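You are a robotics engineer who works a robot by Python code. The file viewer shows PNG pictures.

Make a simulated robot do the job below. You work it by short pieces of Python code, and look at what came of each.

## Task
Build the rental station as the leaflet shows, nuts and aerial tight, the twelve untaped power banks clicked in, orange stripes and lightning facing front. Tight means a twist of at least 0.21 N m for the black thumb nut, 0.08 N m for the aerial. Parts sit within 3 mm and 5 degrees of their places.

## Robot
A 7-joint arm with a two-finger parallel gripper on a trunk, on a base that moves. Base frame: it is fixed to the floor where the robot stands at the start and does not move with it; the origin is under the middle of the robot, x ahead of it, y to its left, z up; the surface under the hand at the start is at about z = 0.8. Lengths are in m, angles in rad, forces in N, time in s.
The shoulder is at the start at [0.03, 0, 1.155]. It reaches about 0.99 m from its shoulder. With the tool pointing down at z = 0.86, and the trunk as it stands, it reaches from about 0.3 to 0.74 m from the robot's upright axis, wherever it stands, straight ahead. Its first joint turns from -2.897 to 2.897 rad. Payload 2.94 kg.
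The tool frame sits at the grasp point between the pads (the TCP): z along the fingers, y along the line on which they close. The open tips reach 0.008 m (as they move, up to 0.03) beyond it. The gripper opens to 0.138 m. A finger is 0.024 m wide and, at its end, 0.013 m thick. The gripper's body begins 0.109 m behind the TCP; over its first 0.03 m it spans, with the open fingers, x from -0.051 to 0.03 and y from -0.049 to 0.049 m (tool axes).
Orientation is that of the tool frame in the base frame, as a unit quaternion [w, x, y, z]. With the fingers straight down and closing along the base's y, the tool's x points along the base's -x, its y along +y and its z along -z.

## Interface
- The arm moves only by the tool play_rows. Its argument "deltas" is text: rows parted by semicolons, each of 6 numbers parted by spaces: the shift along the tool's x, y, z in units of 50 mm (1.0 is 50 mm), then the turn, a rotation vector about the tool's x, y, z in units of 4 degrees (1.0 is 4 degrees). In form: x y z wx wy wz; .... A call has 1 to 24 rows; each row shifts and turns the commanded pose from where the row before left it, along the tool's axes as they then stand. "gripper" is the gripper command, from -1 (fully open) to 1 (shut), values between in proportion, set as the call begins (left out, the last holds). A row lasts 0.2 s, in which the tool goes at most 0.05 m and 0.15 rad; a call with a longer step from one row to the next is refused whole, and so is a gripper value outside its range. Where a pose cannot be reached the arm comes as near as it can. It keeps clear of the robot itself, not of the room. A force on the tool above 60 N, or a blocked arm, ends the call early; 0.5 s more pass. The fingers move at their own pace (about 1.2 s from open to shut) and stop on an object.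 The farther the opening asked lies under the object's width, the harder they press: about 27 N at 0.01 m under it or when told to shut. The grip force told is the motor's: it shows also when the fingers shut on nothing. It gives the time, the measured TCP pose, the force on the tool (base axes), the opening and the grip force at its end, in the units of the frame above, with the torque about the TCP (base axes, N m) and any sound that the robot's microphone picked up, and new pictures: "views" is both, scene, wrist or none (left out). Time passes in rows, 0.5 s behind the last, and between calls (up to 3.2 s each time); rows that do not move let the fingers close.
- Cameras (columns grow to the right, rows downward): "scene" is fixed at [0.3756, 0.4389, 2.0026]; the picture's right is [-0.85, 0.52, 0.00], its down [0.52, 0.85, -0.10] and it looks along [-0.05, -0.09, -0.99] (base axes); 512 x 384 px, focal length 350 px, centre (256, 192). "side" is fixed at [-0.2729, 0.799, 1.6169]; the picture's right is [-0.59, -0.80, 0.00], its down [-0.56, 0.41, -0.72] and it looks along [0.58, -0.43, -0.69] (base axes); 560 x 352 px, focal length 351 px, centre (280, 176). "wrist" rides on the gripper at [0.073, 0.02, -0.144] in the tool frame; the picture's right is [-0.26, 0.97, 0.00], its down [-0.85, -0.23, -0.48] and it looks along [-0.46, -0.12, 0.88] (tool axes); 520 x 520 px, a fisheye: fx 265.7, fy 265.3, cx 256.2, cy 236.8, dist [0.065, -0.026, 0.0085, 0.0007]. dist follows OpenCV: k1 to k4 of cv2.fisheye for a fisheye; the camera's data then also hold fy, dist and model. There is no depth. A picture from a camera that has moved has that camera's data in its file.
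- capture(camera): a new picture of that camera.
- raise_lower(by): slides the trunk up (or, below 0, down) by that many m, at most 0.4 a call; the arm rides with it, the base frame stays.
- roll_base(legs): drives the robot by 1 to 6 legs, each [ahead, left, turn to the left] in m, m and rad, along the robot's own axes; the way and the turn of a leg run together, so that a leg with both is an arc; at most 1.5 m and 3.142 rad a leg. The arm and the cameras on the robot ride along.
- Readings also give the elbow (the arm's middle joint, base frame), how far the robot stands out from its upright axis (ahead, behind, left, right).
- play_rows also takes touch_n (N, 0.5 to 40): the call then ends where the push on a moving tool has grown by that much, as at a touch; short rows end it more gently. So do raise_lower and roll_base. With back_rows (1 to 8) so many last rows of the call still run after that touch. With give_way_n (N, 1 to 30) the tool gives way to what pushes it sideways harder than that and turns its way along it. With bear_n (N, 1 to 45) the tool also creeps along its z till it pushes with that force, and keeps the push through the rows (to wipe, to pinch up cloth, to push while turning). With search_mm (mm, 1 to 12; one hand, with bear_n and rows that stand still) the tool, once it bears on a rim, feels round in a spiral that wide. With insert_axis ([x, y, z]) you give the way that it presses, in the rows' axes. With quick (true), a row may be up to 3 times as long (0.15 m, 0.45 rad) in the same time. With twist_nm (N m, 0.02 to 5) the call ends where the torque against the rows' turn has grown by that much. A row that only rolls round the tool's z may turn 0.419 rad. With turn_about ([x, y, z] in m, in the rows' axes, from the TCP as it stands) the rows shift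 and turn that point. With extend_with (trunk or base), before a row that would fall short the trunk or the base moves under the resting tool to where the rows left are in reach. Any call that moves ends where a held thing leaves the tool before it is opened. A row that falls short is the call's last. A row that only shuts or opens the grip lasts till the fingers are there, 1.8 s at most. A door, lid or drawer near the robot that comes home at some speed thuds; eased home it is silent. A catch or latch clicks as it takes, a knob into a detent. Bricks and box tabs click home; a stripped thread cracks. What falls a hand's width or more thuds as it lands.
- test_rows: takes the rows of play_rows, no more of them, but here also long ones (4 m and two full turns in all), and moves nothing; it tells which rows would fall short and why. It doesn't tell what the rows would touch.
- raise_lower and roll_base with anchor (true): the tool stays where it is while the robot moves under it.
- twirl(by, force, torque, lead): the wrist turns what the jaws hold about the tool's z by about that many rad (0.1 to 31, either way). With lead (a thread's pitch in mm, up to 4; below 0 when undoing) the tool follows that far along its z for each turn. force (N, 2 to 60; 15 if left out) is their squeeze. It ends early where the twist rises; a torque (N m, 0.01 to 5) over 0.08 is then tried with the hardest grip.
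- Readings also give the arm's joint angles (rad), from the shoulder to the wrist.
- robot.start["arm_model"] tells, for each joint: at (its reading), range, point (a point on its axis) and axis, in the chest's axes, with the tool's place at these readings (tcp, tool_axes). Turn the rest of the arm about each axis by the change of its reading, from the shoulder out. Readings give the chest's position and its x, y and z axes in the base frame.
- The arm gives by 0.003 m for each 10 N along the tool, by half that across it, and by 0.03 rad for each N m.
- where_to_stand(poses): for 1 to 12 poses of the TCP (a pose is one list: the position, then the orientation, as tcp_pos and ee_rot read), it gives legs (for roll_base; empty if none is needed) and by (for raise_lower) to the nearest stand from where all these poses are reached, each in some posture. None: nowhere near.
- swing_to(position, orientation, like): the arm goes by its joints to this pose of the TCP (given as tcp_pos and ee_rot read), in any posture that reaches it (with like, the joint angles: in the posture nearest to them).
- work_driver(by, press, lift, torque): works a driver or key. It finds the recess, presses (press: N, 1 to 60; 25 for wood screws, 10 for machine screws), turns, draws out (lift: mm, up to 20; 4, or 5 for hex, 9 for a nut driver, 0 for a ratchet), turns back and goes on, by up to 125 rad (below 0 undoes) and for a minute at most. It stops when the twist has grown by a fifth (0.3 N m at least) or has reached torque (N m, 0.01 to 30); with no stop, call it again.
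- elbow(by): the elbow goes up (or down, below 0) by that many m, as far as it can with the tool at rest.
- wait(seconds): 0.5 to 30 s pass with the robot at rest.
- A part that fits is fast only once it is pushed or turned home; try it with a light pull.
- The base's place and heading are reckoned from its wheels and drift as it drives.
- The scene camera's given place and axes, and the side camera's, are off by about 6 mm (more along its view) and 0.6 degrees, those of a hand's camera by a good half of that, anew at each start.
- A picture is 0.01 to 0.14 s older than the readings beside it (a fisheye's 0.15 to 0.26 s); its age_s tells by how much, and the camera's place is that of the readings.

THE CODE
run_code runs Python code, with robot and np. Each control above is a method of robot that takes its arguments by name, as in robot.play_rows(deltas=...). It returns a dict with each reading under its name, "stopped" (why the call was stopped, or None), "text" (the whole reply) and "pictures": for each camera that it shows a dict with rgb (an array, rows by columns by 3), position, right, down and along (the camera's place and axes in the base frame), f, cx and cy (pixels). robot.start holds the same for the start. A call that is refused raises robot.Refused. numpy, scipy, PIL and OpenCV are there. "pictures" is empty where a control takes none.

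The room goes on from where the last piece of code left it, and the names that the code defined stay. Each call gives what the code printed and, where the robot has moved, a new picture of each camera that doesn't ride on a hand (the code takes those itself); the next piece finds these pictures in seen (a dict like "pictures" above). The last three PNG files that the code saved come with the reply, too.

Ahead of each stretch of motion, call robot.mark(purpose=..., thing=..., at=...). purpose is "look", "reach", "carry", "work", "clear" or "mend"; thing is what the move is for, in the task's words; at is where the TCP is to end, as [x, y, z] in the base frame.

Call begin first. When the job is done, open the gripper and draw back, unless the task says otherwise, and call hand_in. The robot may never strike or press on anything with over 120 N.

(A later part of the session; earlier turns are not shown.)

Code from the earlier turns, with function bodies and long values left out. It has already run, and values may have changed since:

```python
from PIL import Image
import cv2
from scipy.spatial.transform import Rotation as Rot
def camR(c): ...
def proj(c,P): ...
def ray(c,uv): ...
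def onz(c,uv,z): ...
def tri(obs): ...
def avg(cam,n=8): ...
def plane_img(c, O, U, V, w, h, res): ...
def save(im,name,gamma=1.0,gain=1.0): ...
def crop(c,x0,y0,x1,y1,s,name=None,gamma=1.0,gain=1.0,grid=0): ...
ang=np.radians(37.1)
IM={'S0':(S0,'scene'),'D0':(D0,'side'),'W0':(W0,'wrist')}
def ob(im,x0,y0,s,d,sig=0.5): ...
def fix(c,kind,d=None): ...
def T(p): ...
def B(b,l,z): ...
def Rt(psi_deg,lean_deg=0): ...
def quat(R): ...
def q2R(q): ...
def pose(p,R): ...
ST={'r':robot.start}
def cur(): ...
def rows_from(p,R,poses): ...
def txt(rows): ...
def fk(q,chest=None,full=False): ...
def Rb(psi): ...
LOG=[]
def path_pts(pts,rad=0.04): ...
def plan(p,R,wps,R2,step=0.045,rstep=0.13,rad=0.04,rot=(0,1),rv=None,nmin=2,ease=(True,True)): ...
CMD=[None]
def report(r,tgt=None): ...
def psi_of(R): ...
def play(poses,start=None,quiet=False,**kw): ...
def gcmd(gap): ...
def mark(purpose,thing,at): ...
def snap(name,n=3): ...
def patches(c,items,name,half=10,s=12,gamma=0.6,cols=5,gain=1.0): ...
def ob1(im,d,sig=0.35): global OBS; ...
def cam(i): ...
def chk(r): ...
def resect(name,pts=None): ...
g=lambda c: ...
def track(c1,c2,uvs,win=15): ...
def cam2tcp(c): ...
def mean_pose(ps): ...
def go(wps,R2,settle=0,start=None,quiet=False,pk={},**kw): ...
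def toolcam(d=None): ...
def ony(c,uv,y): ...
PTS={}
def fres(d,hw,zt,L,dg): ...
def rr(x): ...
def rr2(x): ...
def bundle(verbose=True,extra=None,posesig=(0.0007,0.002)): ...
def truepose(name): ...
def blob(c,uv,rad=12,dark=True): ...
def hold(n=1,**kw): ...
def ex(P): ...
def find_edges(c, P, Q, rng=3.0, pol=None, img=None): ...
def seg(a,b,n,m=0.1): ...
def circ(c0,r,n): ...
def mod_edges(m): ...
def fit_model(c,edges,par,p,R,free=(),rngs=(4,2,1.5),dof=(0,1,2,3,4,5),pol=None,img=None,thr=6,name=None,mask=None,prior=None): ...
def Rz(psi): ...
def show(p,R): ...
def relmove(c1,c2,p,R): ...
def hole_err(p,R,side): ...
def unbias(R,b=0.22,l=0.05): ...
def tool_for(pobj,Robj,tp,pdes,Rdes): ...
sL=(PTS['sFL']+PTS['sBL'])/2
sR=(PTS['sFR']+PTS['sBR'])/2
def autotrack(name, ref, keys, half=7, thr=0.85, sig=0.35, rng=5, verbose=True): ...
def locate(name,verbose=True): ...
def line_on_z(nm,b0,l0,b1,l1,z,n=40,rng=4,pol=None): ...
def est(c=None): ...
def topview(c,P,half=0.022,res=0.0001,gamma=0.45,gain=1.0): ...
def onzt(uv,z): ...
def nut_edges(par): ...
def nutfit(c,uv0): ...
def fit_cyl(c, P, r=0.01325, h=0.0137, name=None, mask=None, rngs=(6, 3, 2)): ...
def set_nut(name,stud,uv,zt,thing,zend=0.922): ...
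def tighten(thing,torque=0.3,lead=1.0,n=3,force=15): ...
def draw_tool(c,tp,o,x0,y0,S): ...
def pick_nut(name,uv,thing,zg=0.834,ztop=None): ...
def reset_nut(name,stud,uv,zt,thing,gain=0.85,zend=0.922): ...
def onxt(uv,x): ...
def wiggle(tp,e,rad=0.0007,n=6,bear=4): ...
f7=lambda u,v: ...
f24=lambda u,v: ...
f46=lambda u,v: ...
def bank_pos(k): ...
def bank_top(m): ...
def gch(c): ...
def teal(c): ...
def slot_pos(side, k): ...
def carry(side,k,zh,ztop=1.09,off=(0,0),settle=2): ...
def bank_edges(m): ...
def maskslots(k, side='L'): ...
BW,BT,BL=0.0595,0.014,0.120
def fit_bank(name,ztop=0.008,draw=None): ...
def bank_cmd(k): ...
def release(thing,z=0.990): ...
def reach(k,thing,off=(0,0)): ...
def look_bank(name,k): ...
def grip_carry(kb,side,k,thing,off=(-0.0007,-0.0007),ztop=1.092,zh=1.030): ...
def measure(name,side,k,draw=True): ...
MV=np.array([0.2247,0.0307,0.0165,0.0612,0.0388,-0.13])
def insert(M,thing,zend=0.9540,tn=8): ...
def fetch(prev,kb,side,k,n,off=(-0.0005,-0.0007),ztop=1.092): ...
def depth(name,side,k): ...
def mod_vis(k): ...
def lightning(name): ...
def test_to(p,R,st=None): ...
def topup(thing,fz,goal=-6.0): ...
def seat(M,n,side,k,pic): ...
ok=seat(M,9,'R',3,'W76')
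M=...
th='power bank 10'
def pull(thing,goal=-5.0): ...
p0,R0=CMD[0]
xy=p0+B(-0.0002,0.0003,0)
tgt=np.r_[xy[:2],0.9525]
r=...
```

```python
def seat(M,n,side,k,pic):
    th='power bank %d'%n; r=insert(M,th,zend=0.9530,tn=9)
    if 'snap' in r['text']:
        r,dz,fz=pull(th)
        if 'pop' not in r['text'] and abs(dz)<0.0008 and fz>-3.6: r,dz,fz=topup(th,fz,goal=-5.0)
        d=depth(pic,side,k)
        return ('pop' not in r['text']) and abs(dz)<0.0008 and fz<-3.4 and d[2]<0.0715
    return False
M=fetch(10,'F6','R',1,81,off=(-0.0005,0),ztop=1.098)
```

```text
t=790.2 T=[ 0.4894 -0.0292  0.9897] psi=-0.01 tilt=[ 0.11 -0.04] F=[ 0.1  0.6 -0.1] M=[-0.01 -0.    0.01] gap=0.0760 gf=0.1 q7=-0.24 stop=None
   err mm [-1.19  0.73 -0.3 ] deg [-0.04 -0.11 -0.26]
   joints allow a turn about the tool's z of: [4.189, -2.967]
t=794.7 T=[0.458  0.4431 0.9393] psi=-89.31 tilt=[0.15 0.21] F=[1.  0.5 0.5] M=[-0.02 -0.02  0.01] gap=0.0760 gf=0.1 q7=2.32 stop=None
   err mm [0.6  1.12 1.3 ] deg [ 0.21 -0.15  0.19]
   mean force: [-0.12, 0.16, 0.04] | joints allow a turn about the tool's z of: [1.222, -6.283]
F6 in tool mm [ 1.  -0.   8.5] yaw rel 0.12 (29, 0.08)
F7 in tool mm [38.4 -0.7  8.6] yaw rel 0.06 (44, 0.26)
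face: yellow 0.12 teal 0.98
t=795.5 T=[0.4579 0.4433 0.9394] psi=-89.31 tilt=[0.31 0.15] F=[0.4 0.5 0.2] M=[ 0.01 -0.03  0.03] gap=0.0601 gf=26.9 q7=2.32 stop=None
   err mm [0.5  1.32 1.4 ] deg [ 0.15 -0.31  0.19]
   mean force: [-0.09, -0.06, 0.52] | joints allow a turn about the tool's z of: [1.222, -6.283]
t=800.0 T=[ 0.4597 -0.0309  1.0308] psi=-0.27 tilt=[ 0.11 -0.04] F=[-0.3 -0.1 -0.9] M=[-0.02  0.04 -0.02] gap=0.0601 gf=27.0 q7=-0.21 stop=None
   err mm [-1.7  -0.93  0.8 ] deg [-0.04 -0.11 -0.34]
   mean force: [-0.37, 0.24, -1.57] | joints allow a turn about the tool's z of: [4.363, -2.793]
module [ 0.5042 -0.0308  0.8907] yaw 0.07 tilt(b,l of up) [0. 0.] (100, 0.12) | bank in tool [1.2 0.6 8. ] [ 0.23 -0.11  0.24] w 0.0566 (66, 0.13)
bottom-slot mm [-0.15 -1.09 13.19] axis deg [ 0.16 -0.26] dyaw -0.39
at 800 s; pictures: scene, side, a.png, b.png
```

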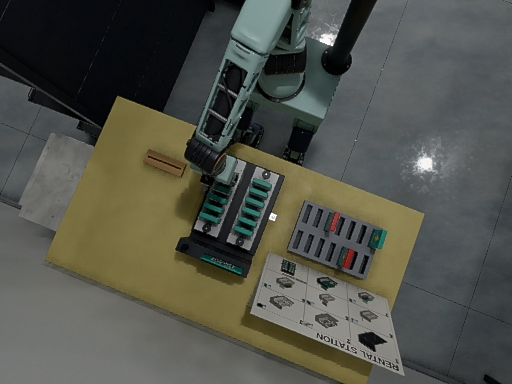

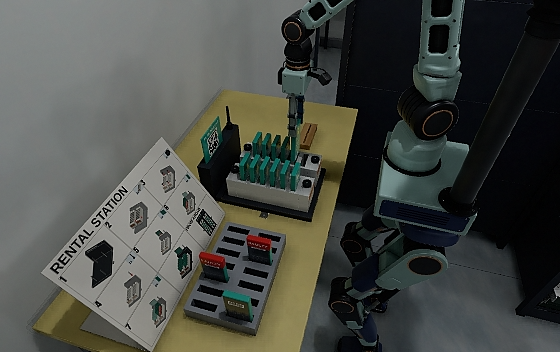

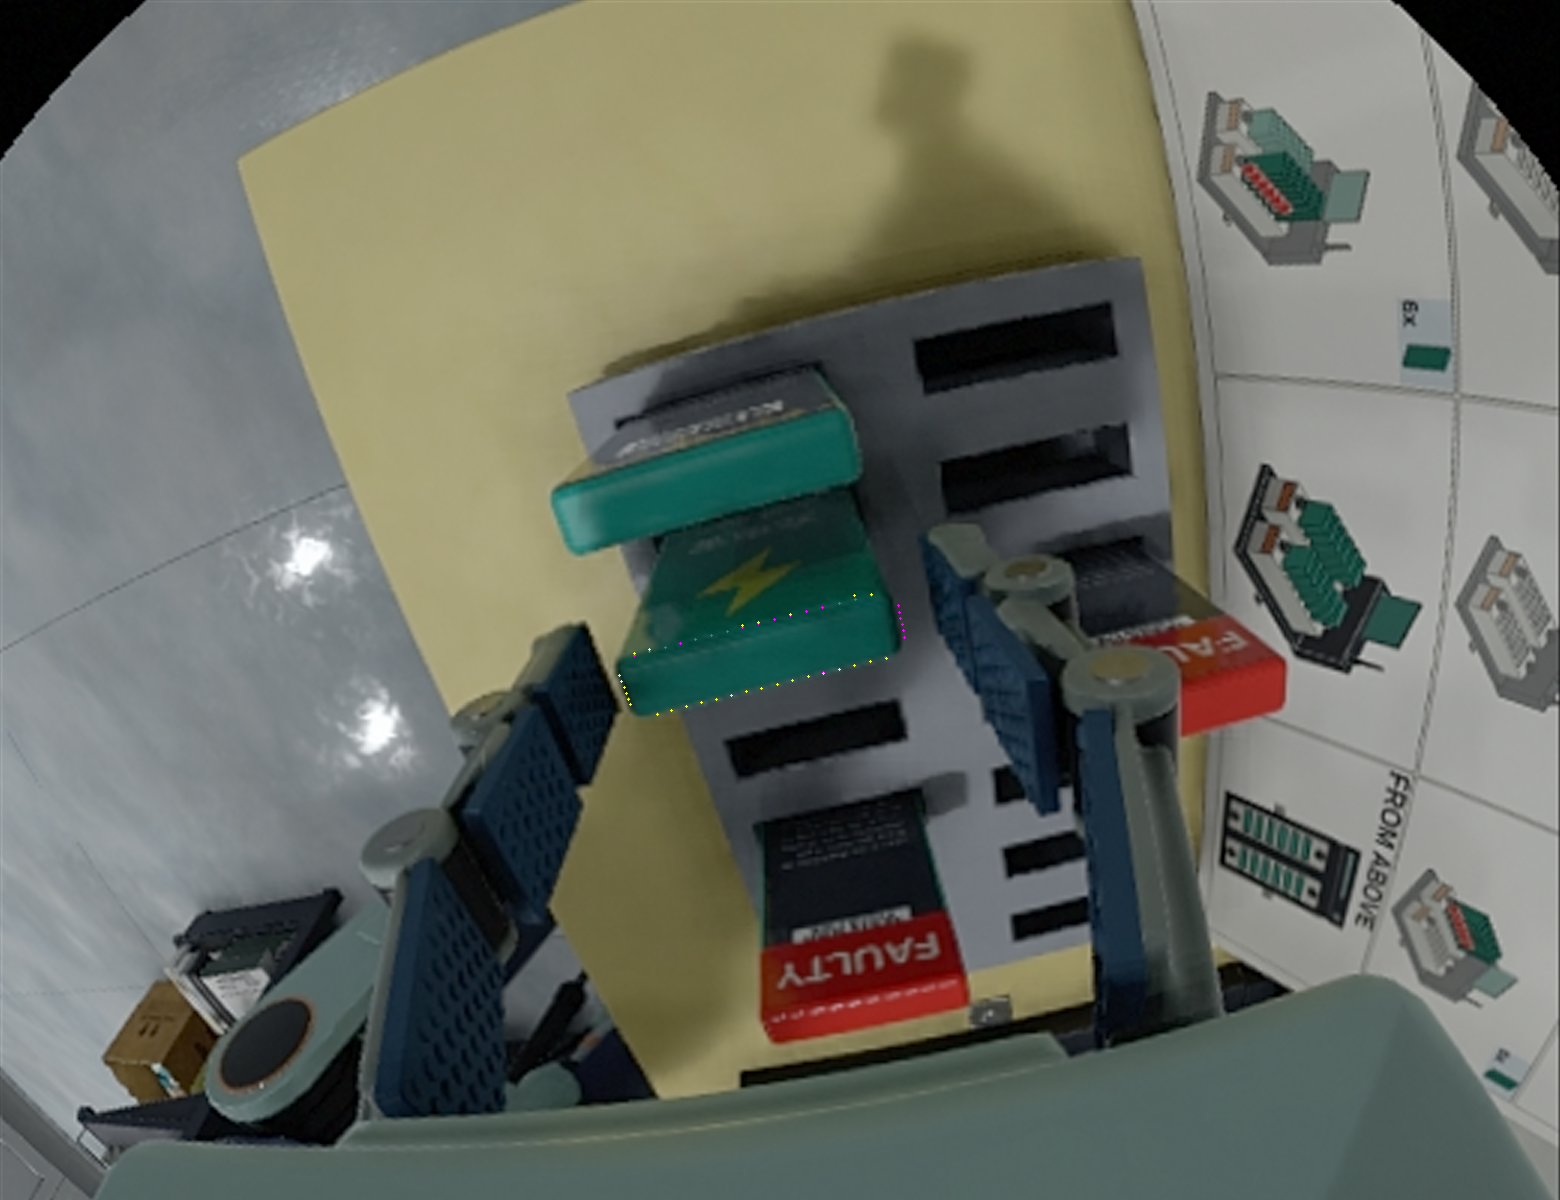

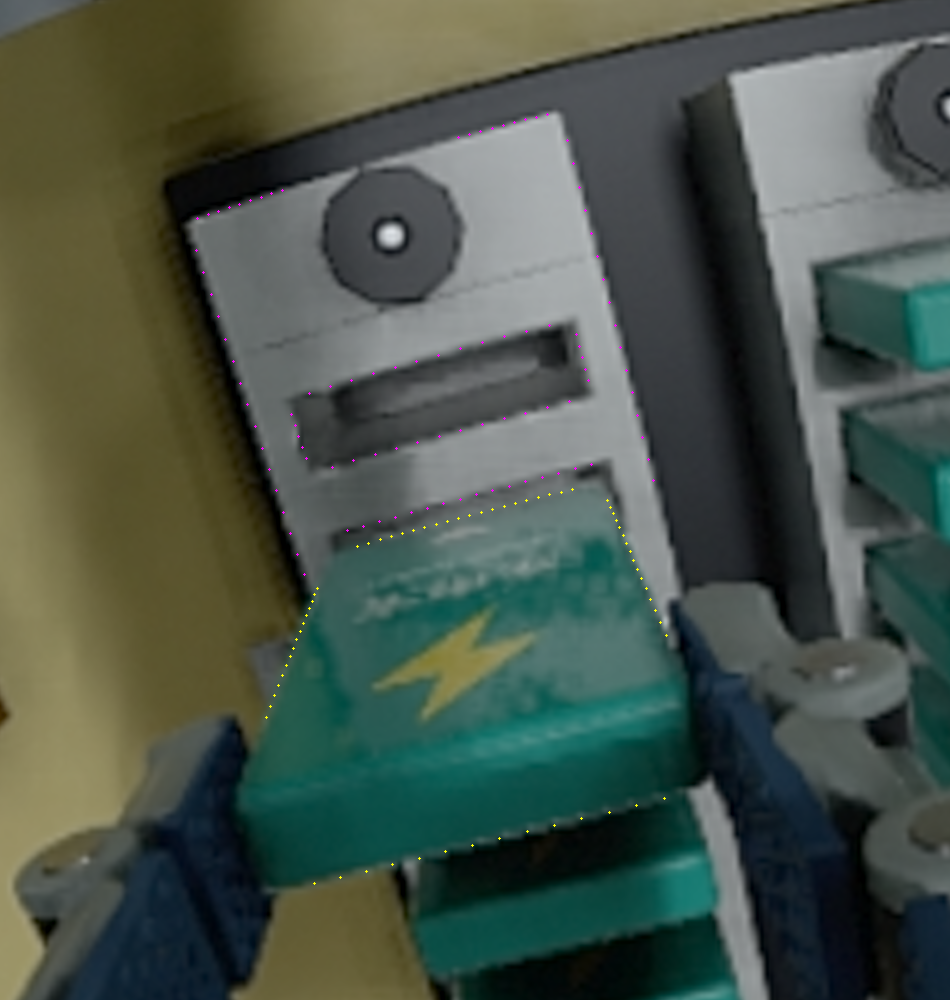

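```python
ok=seat(M,11,'R',1,'W83'); print(ok)
if ok: M=fetch(11,'F7','R',0,84,off=(-0.0007,0),ztop=1.098)
```

```text
t=804.0 T=[ 0.4618 -0.0297  0.9586] psi=0.35 tilt=[ 0.11 -0.04] F=[ 0.4 -2.6  1.1] M=[0.02 0.07 0.  ] gap=0.0601 gf=27.2 q7=-0.41 stop=stopped in row 9: the force on the tool changed by as much as was asked; the commanded pose now lies on the row's line, as far along as the tool got
   err mm [-0.04 -0.73  5.6 ] deg [-0.04 -0.11 -0.11]
   joints allow a turn about the tool's z of: [4.189, -2.793] | heard: snap | stopped in row 9: the force on the tool changed by as much as was asked; the commanded pose now lies on the row's line, as far along as the tool got
t=804.6 T=[ 0.4618 -0.0297  0.9586] psi=0.35 tilt=[ 0.11 -0.04] F=[-0.3 -4.7 -5.7] M=[ 0.05 -0.03 -0.07] gap=0.0601 gf=26.5 q7=-0.41 stop=None
   err mm [-0.04 -0.73 -2.1 ] deg [-0.04 -0.11 -0.11]
   mean force: [2.06, -3.67, -5.04] | joints allow a turn about the tool's z of: [4.189, -2.793]
asked 2.1 mm, rise 0.00 mm Fz -5.04
tcp-slot mm [ 1.1  0.1 69.1] (98, 0.11)
True
t=806.9 T=[ 0.4611 -0.0279  0.9908] psi=0.35 tilt=[ 0.11 -0.04] F=[0.2 0.7 0.4] M=[ 0.   -0.01 -0.03] gap=0.0761 gf=0.1 q7=-0.32 stop=None
   err mm [-0.71  1.03  0.8 ] deg [-0.04 -0.11 -0.11]
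   joints allow a turn about the tool's z of: [4.189, -2.793]
t=811.3 T=[0.4585 0.4824 0.9383] psi=90.44 tilt=[0.1  0.05] F=[-0.1  0.4  0. ] M=[-0.02 -0.04 -0.02] gap=0.0761 gf=0.0 q7=-0.68 stop=None
   err mm [1.33 2.58 0.3 ] deg [ 0.05 -0.1  -0.06]
   mean force: [0.04, 0.15, -0.41] | joints allow a turn about the tool's z of: [4.189, -2.967]
F7 in tool mm [0.2 1.1 8.5] yaw rel -0.29 (37, 0.15)
face: yellow 0.15 teal 0.89
t=812.1 T=[0.4583 0.4825 0.9385] psi=90.44 tilt=[0.1  0.05] F=[-1.  -0.1  0.8] M=[-0.01 -0.03  0.01] gap=0.0600 gf=26.6 q7=-0.68 stop=None
   err mm [1.17 2.7  0.5 ] deg [ 0.05 -0.1  -0.06]
   mean force: [-0.27, -0.08, 0.14] | joints allow a turn about the tool's z of: [4.189, -2.967]
t=816.6 T=[ 0.4281 -0.0293  1.0295] psi=0.35 tilt=[0.14 0.07] F=[-0.  -0.2 -1.2] M=[-0.03 -0.    0.  ] gap=0.0600 gf=27.2 q7=-0.14 stop=None
   err mm [-2.37  0.79 -0.5 ] deg [ 0.07 -0.15  0.28]
   mean force: [-0.52, -0.05, -2.07] | joints allow a turn about the tool's z of: [3.142, -2.793]
module [ 0.4818 -0.0298  0.8886] yaw 0.09 tilt(b,l of up) [0. 0.] (20, 0.05) | bank in tool [0.2 0.4 8. ] [-0.35  0.33  0.14] w 0.0568 (65, 0.1)
bottom-slot mm [21.69  2.03 12.42] axis deg [-0.19  0.4 ] dyaw -0.03
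at 817 s; pictures: scene, side, a.png, b.png
```

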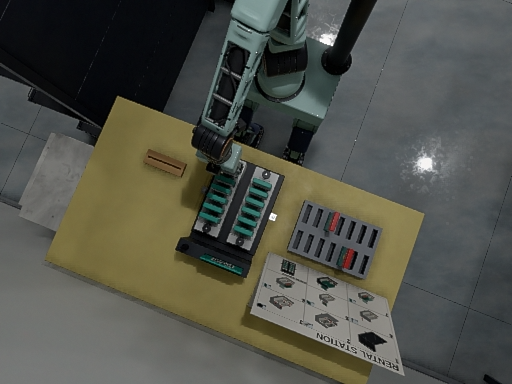

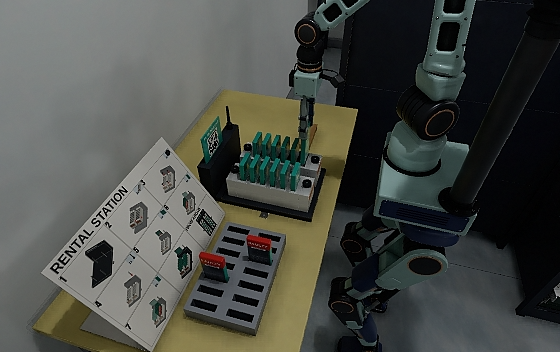

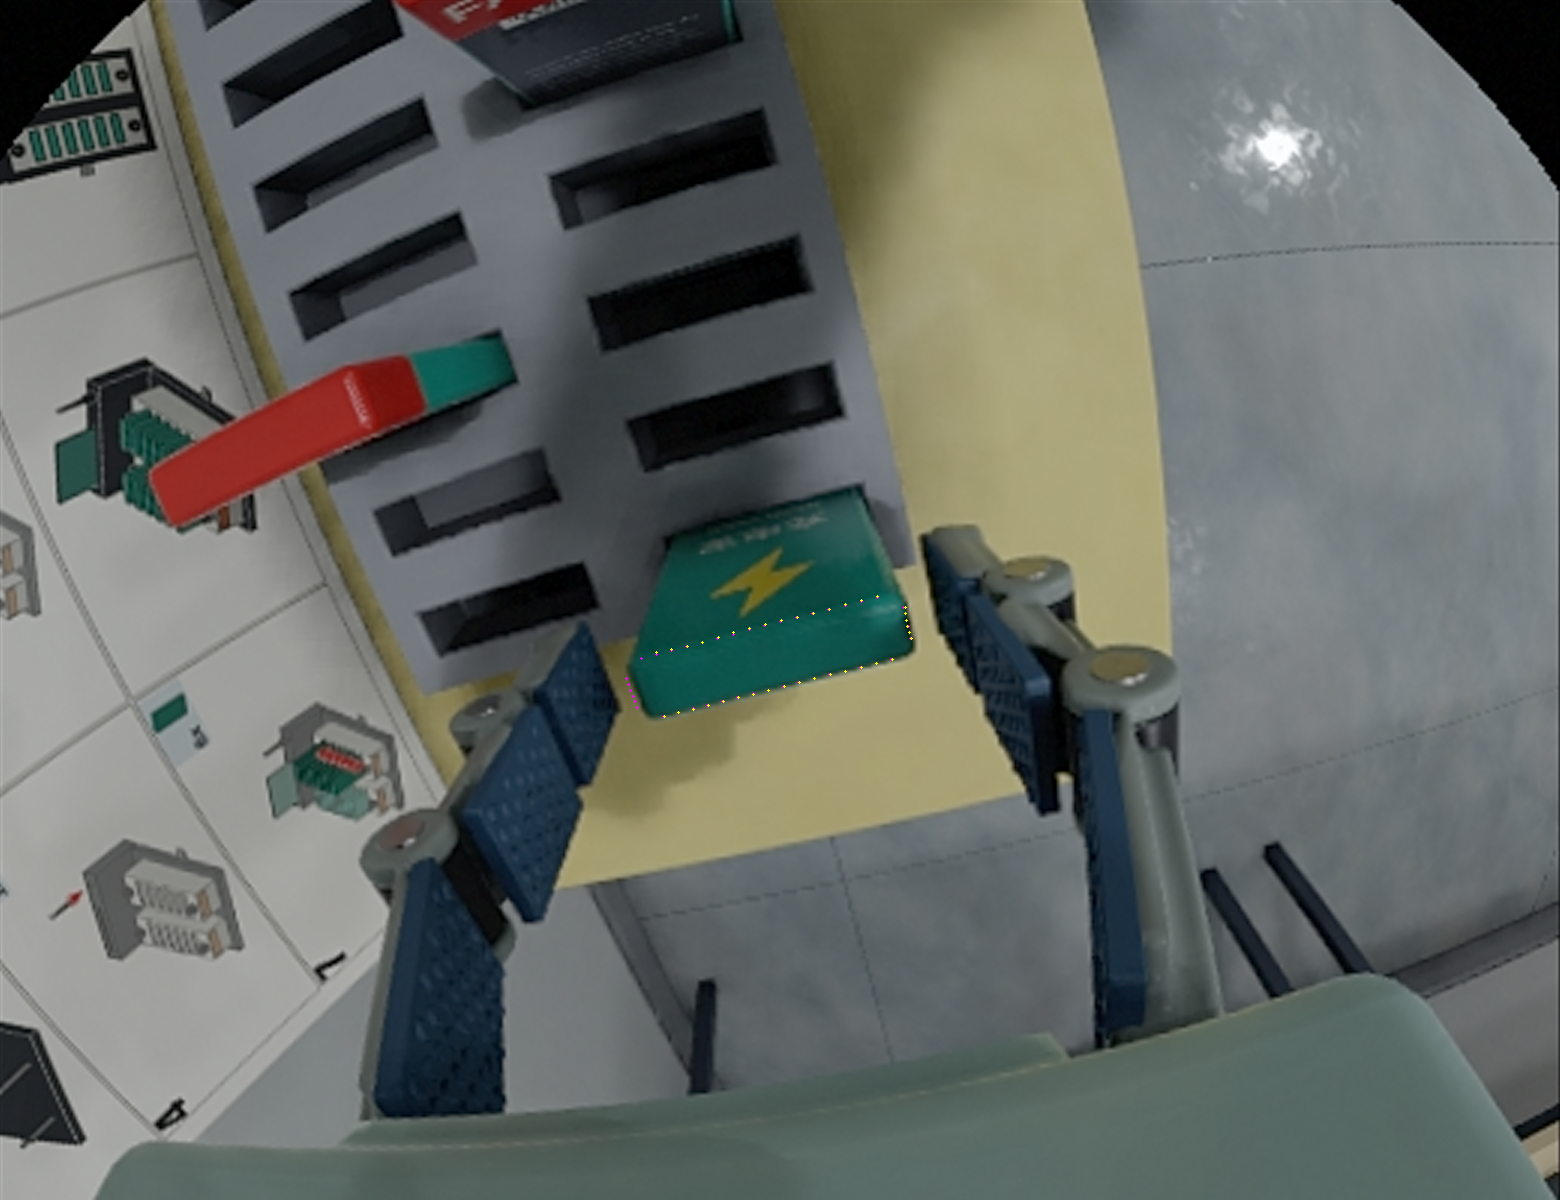

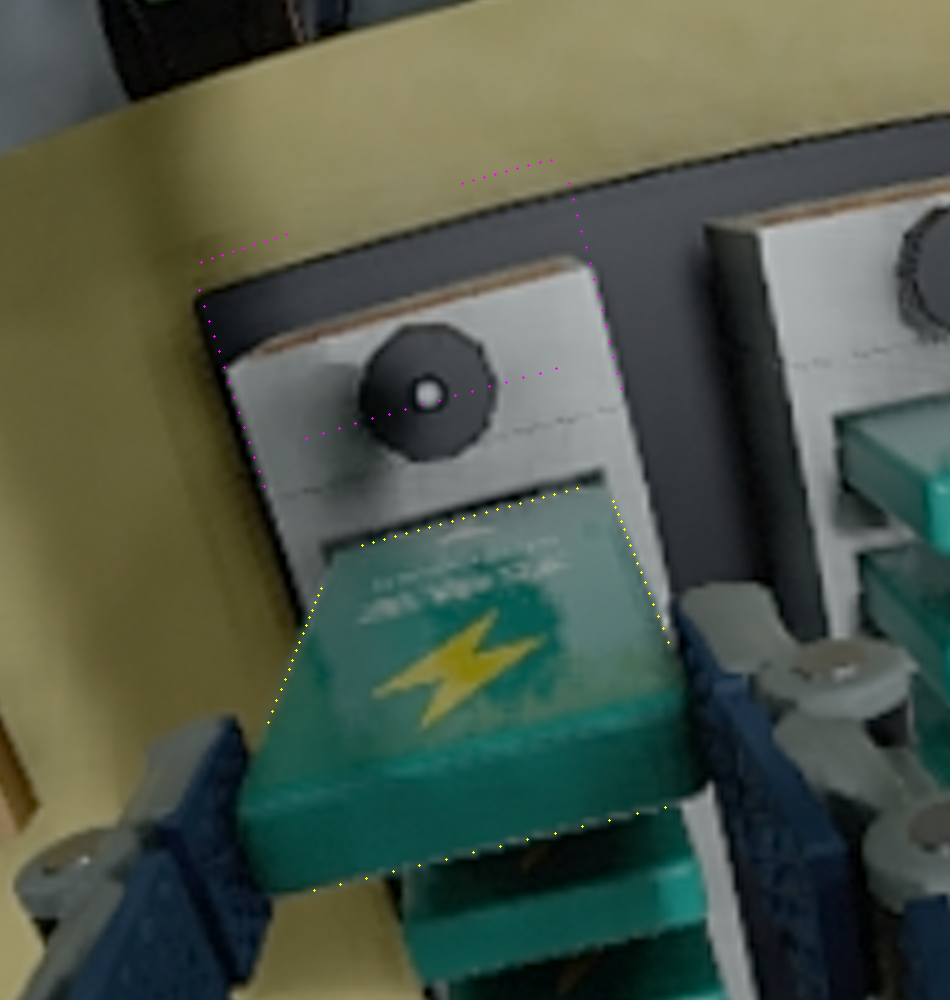

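```python
name='W85'; c=cam(name); tp=truepose(name); R0=Rz(0.07)
def pr(p,R,pp): return np.r_[(p[2]-0.8898)/0.001*0.3,Rot.from_matrix(R0.T@R).as_rotvec()[2]/0.003*0.3]
for db in (-0.002,-0.0035,-0.005):
    pm,Rm,par,q=fit_model(c,mod_vis(0),MV,np.r_[sR[:2],0.8895]+B(db,0,0),R0,pol=1.0,dof=(0,1,2,5),prior=pr,rngs=(3,2,1.5)); print(show(pm,Rm),q)
p,R,par,q2=fit_bank(name)
bot=p+R@np.array([0,0,BL]); s=pm+Rm@np.array([-2.5*0.0307,0,0]); e=bot-s; dy=psi_of(R)-np.degrees(np.arctan2(Rm[1,0],Rm[0,0])-ang)
print(np.round(T(e)*1000,2),dy); M=dict(e=e,R=R,dyaw=dy)
S=7; x0,y0=190,100; o=crop(c,x0,y0,320,220,S,gamma=0.7).copy()
for P,col in ((mod_vis(0)(MV)[0]@Rm.T+pm,(255,0,255)),(bank_edges(par)[0]@R.T+p,(255,255,0))):
    for u in proj(c,P): cv2.circle(o,(int(round((u[0]-x0)*S)),int(round((u[1]-y0)*S))),2,col,-1)
Image.fromarray(o).save('b.png')
```

```text
[ 0.5045 -0.0299  0.8887] yaw 0.01 tilt(b,l of up) [0. 0.] (61, 0.08)
[ 0.5045 -0.0299  0.8887] yaw 0.01 tilt(b,l of up) [0. 0.] (61, 0.08)
[ 0.5045 -0.0299  0.8887] yaw 0.01 tilt(b,l of up) [0. 0.] (61, 0.08)
[-0.97  2.01 12.41] 0.04080465978395229
at 817 s; pictures: b.png
```

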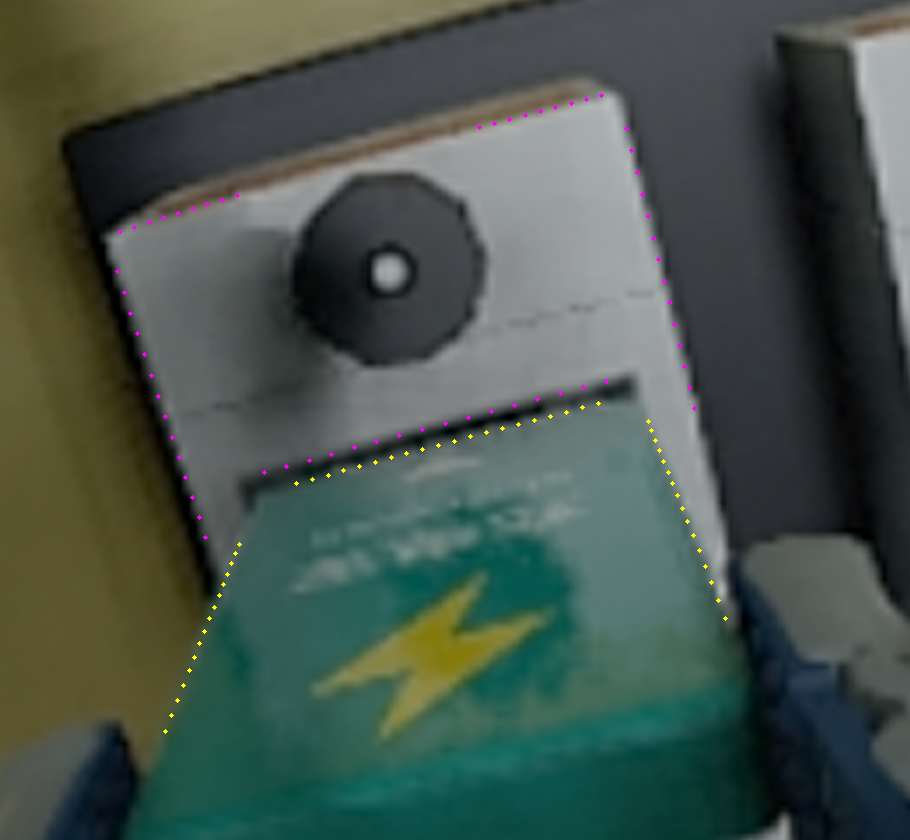

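```python
th='power bank 12'; r=insert(M,th,zend=0.9530,tn=9)
if 'snap' in r['text']:
    r,dz,fz=pull(th)
    if 'pop' not in r['text'] and abs(dz)<0.0008 and fz>-3.6: r,dz,fz=topup(th,fz,goal=-5.0)
c=snap('W86',3); c=cam('W86'); tp=truepose('W86')
pm,Rm,par,q=fit_model(c,mod_vis(0),MV,tp[0]+B(0.0768,0,-0.069),Rz(0.07),pol=1.0,dof=(0,1,2,5),rngs=(4,2,1.5),name='a.png'); print(T(tp[0]-pm-Rm@[-2.5*0.0307,0,0]),q)
```

```text
t=820.6 T=[ 0.4298 -0.0297  0.9578] psi=0.24 tilt=[-0.22  0.07] F=[-3.1 -0.   0.5] M=[-0.02  0.13 -0.02] gap=0.0600 gf=26.5 q7=-0.39 stop=stopped in row 9: the force on the tool changed by as much as was asked; the commanded pose now lies on the row's line, as far along as the tool got
   err mm [-1.94  2.4   4.8 ] deg [0.07 0.22 0.21]
   joints allow a turn about the tool's z of: [4.189, -2.793] | heard: snap | stopped in row 9: the force on the tool changed by as much as was asked; the commanded pose now lies on the row's line, as far along as the tool got
t=821.3 T=[ 0.4297 -0.0297  0.9578] psi=0.24 tilt=[-0.22  0.07] F=[-3.3  1.8 -5.9] M=[-0.02  0.06 -0.05] gap=0.0600 gf=27.1 q7=-0.39 stop=None
   err mm [-2.    2.32 -2.04] deg [0.07 0.22 0.21]
   mean force: [-3.39, -0.62, -5.94] | joints allow a turn about the tool's z of: [4.189, -2.793]
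asked 2.0 mm, rise 0.00 mm Fz -5.94
[ 0.0015 -0.0001  0.0688] (56, 0.1)
at 821 s; pictures: scene, side, a.png
```

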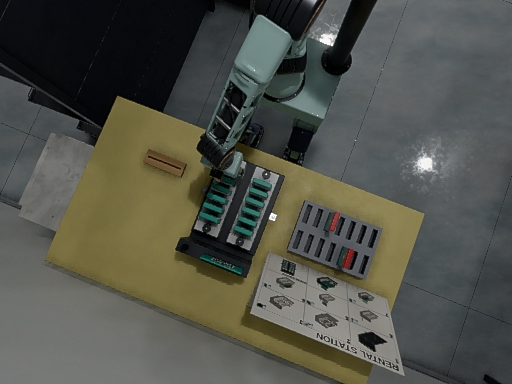

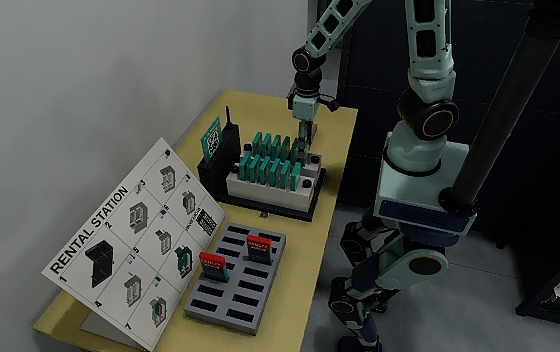

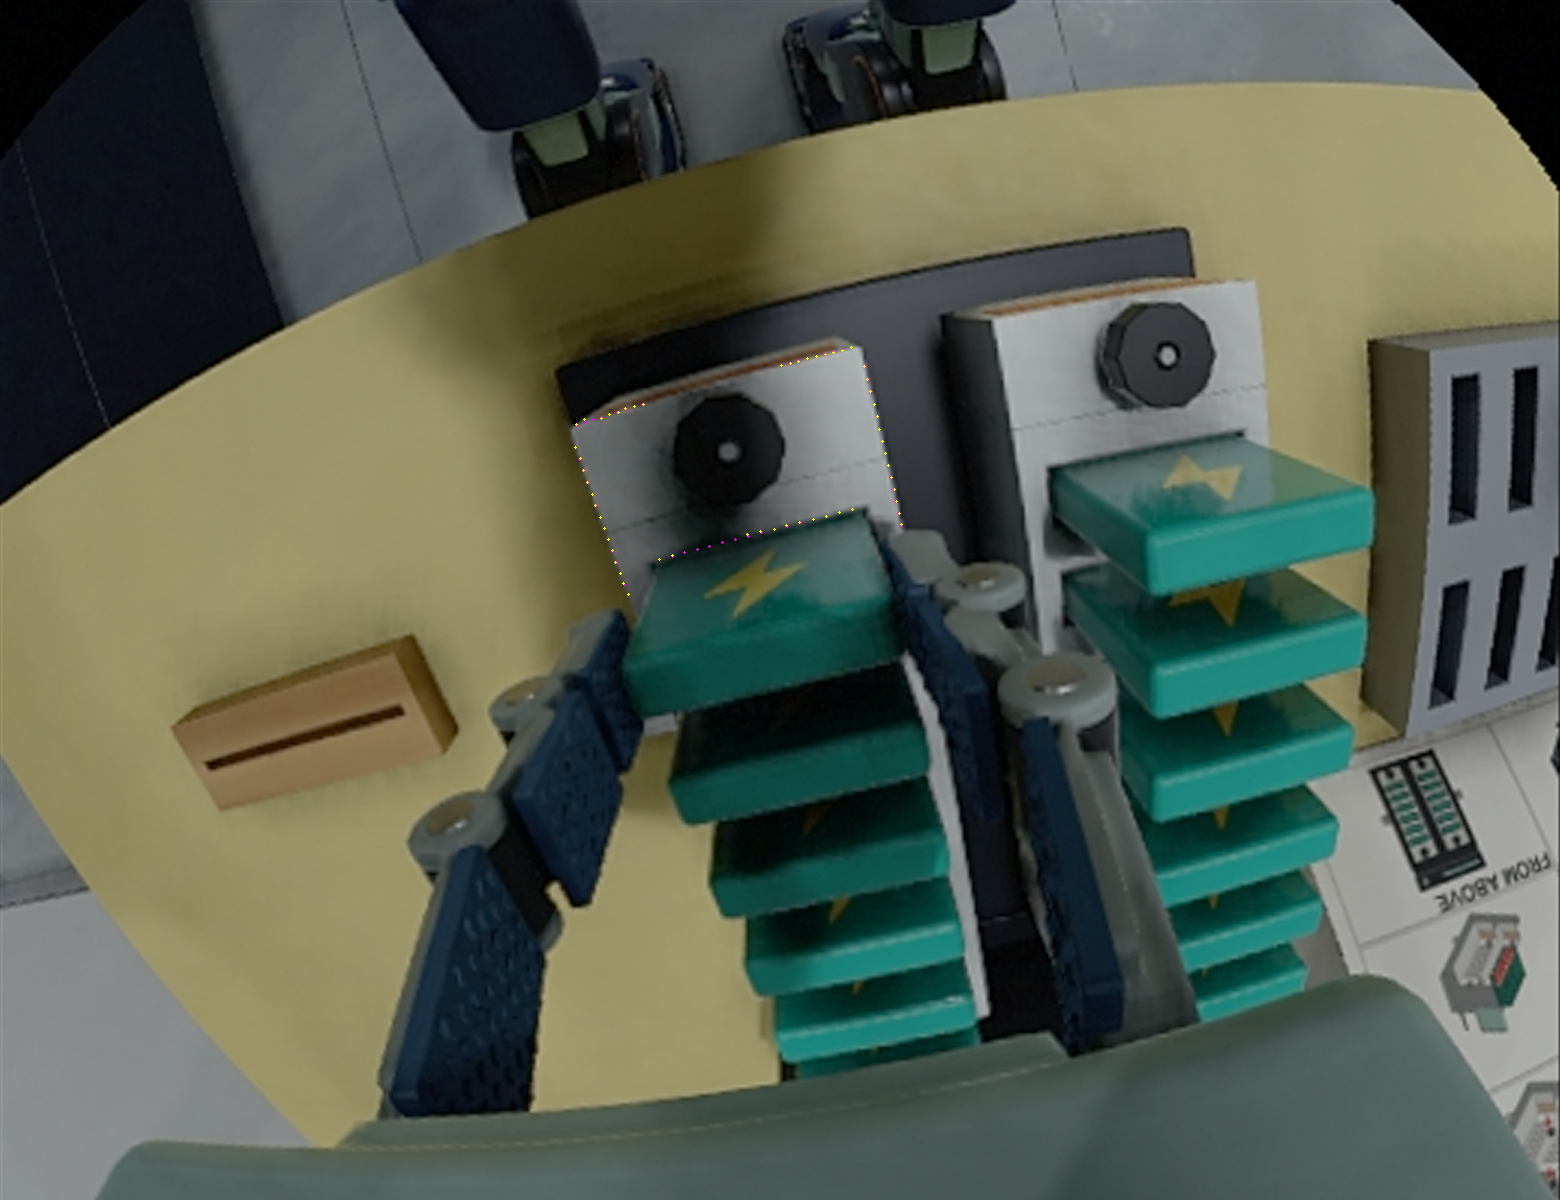

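```python
for r_ in LOG:
    if 'heard' in r_['text']: print(r_['time_s'],[l for l in r_['text'].split('\n') if 'heard' in l])
print({k:T(v).round(4).tolist() for k,v in PTS.items()})
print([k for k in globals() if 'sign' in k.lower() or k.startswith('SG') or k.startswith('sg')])
ims=[crop(cam(n),170,200,400,360,3.3,gamma=0.6,grid=20) for n in ('W51','W55','W69','W72')]
Image.fromarray(np.vstack([np.hstack(ims[:2]),np.hstack(ims[2:])])).save('a.png')
```

```text
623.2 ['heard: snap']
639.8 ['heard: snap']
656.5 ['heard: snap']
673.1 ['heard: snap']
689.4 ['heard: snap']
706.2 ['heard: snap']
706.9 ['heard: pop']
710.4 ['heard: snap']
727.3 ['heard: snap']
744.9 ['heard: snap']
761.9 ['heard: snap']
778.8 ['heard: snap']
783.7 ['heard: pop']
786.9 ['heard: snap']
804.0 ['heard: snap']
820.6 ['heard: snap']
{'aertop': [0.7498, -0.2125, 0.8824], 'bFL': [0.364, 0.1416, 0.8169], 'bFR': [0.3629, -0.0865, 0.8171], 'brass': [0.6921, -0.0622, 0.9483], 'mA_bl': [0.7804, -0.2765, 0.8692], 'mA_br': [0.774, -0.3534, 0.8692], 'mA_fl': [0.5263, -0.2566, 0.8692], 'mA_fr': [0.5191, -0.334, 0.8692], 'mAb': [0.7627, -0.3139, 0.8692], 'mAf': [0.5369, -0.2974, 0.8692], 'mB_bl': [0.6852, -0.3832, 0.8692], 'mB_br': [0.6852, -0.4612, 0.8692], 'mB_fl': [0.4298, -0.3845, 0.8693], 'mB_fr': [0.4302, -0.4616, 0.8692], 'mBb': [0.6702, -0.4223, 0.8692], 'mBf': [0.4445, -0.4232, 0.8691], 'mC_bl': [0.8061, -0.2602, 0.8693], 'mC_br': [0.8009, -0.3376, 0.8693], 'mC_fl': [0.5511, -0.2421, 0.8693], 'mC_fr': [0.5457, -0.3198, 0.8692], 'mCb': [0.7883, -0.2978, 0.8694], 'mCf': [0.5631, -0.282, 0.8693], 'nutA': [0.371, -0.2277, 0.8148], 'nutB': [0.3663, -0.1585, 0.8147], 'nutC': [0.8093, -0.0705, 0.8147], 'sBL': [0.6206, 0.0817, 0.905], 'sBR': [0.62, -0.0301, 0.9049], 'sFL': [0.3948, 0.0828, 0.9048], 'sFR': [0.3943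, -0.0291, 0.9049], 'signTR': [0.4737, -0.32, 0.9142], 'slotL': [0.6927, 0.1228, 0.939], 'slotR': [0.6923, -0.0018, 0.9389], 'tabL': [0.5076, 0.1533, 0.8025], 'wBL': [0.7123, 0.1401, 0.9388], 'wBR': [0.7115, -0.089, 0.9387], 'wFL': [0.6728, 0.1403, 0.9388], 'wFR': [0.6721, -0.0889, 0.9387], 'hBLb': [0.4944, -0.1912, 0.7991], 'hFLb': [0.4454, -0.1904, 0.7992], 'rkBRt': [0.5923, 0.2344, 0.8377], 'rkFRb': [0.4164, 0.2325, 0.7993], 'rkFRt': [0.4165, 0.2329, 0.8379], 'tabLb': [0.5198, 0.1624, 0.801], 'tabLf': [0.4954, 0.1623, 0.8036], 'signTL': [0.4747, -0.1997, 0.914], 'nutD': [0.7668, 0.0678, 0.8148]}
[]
at 821 s; pictures: a.png
```

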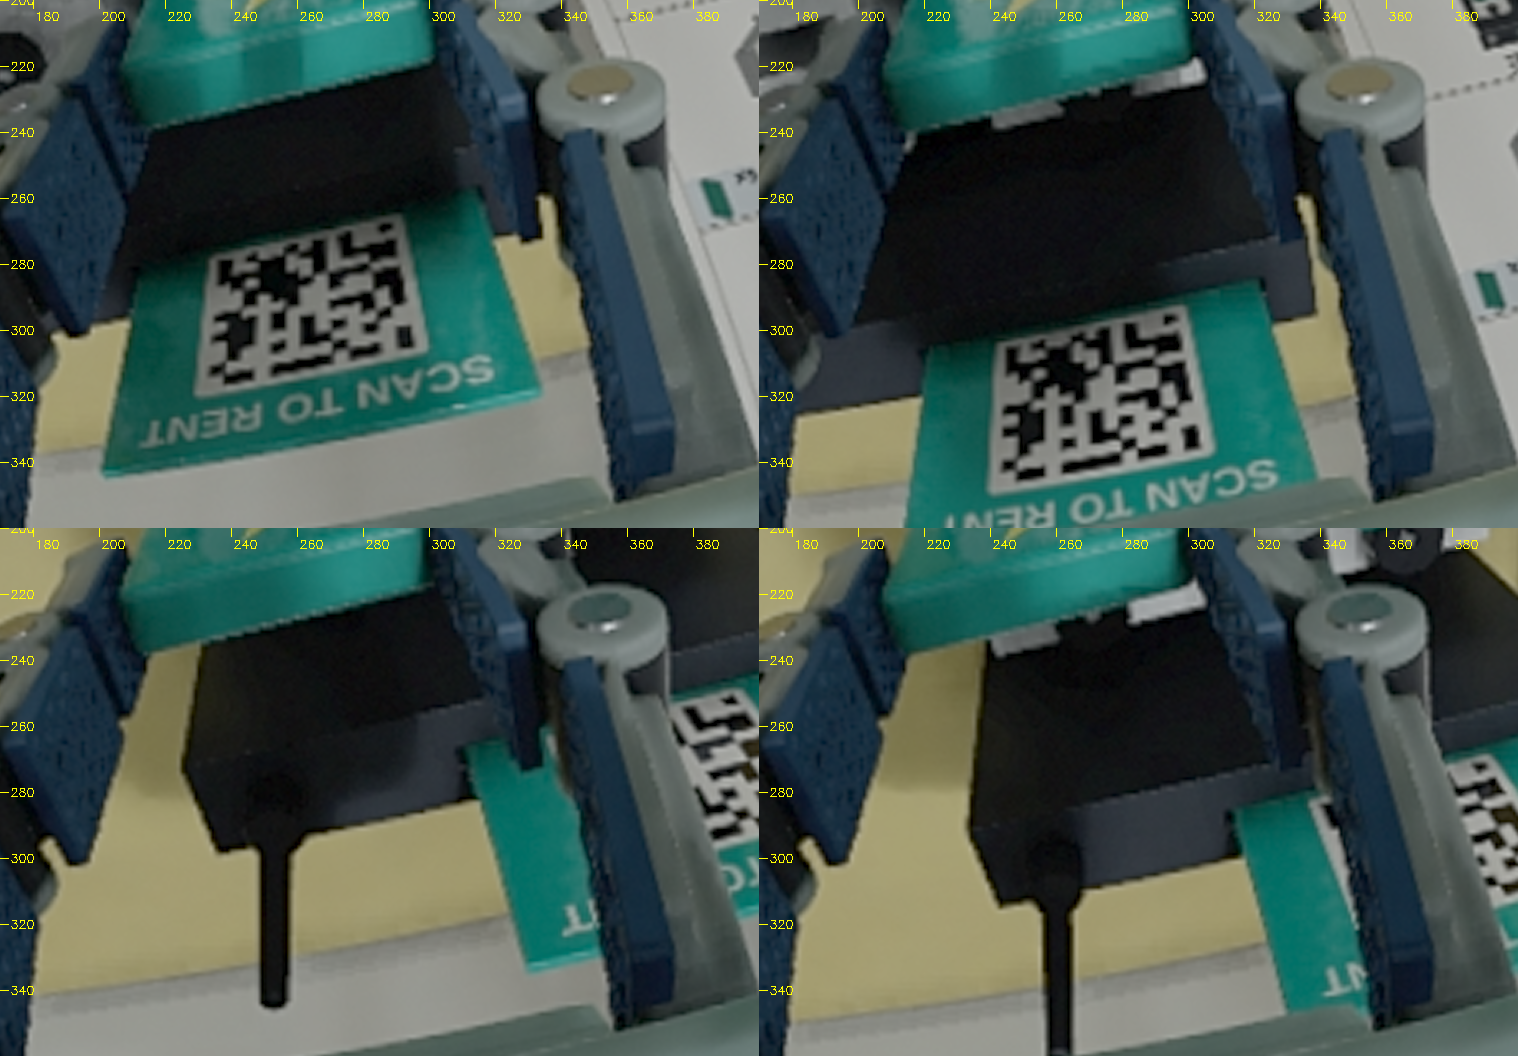

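```python
def aligned(name,side,k):
    c=cam(name); c0,yaw=(sL,-0.4) if side=='L' else (sR,0.07); p0=np.r_[c0[:2],0.8885]; R0=Rz(yaw)
    pm,Rm,par,q=fit_model(c,mod_vis(k),MV,p0+[0,0,0.001],R0,pol=1.0,dof=(0,1,2,5),rngs=(3.5,2,1.5))
    dR=R0@Rm.T; c2=dict(c); c2['position']=p0+dR@(c['position']-pm)
    for a in ('right','down','along'): c2[a]=dR@c[a]
    return c2
cA=aligned('W51','L',5); cB=aligned('W69','R',5)
patches(cA,{'tr':(201.3,344.6),'tl':(334,320.5),'br':(211,281),'bl':(315,256.5)},'a.png',cols=4); patches(cB,{'tr':(329.8,334.6),'br':(311.5,266.5),'aer':(253,343)},'b.png',cols=4)
def tri2(obs):
    A=np.zeros((3,3)); b=np.zeros(3)
    for c,uv in obs:
        d=ray(c,np.array(uv,float)); d=d/np.linalg.norm(d); Mx=np.eye(3)-np.outer(d,d); A+=Mx; b+=Mx@c['position']
    return np.linalg.solve(A,b)
print('top corner',T(tri2([(cA,(201.3,344.6)),(cB,(329.8,334.6))])))
for z in (1.027,1.029,1.031): print(z,T(onz(cA,np.array((201.3,344.6)),z)),T(onz(cA,np.array((334,320.5)),z)),T(onz(cB,np.array((329.8,334.6)),z)))
print('foot',T(onz(cA,np.array((211,281.)),0.939)),T(onz(cA,np.array((315,256.5)),0.939)),T(onz(cB,np.array((311.5,266.5)),0.939)))
print('aerial top',T(onz(cB,np.array((253,343.)),1.021)))
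```

```text
top corner [0.694  0.0015 1.0273]
1.027 [0.6942 0.0014 1.027 ] [0.6958 0.1203 1.027 ] [0.6944 0.0015 1.027 ]
1.029 [0.6919 0.0027 1.029 ] [0.6935 0.1201 1.029 ] [0.6919 0.0014 1.029 ]
1.031 [0.6896 0.004  1.031 ] [0.6911 0.1198 1.031 ] [0.6893 0.0012 1.031 ]
foot [0.6893 0.0006 0.939 ] [0.6886 0.1213 0.939 ] [0.6888 0.0019 0.939 ]
aerial top [ 0.6932 -0.0623  1.021 ]
at 821 s; pictures: a.png, b.png
```

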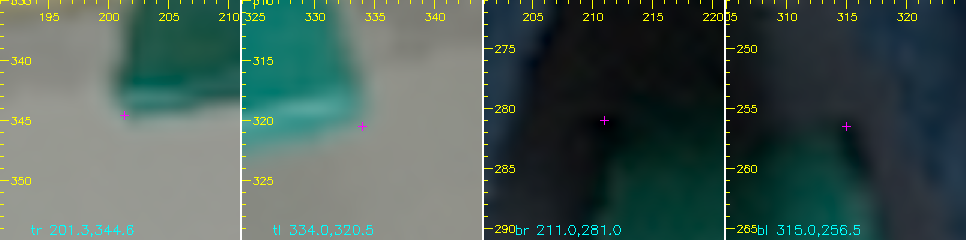

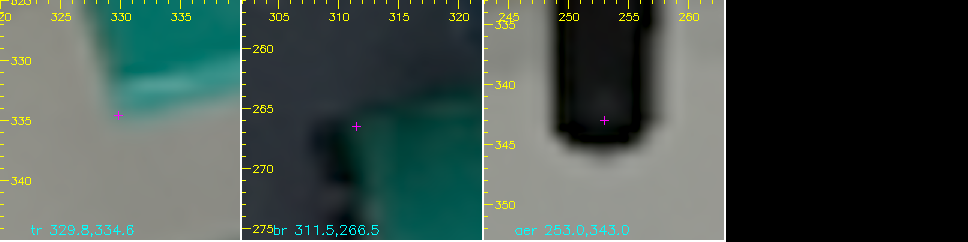

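```python
r=release('power bank 12')
p0,R0=CMD[0]; tgt=B(0.42,-0.06,1.11); mark('clear','rental station',tgt)
poses=plan(p0,R0,[np.r_[p0[:2],1.04],tgt],R0); poses+=[poses[-1]]*2
t=robot.test_rows(deltas=txt(rows_from(p0,R0,poses)))['text']; print(t)
if t.startswith('every row'):
    r=play(poses,start=CMD[0],gripper=-1)
c=snap('W87',4); _=crop(cam('W87'),0,0,520,420,3,'a.png',gamma=0.7)
IM['Sfin']=(avg('side',6),'side'); _=crop(cam('Sfin'),180,100,340,240,8,'b.png',gamma=0.7)
IM['Cfin']=(avg('scene',6),'scene'); _=crop(cam('Cfin'),130,120,400,310,5,'c.png',gamma=0.7)
```

```text
t=824.0 T=[ 0.432  -0.0319  0.9874] psi=-0.16 tilt=[0.15 0.07] F=[-0.7  0.4  0.2] M=[ 0.   -0.01 -0.03] gap=0.0760 gf=0.0 q7=-0.26 stop=None
   err mm [ 0.23  0.13 -2.6 ] deg [ 0.07 -0.14 -0.19]
   joints allow a turn about the tool's z of: [4.363, -2.793]
every row is in reach
t=825.4 T=[ 0.4191 -0.0581  1.1097] psi=-0.37 tilt=[0.25 0.03] F=[ 0.5 -0.5  0.2] M=[ 0.01 -0.04 -0.01] gap=0.1379 gf=0.2 q7=-0.09 stop=None
   err mm [-0.89  1.94 -0.3 ] deg [ 0.04 -0.25 -0.4 ]
   mean force: [-0.47, 0.21, 0.23] | joints allow a turn about the tool's z of: [0.873, -4.014]
at 825 s; pictures: scene, side, a.png, b.png, c.png
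```

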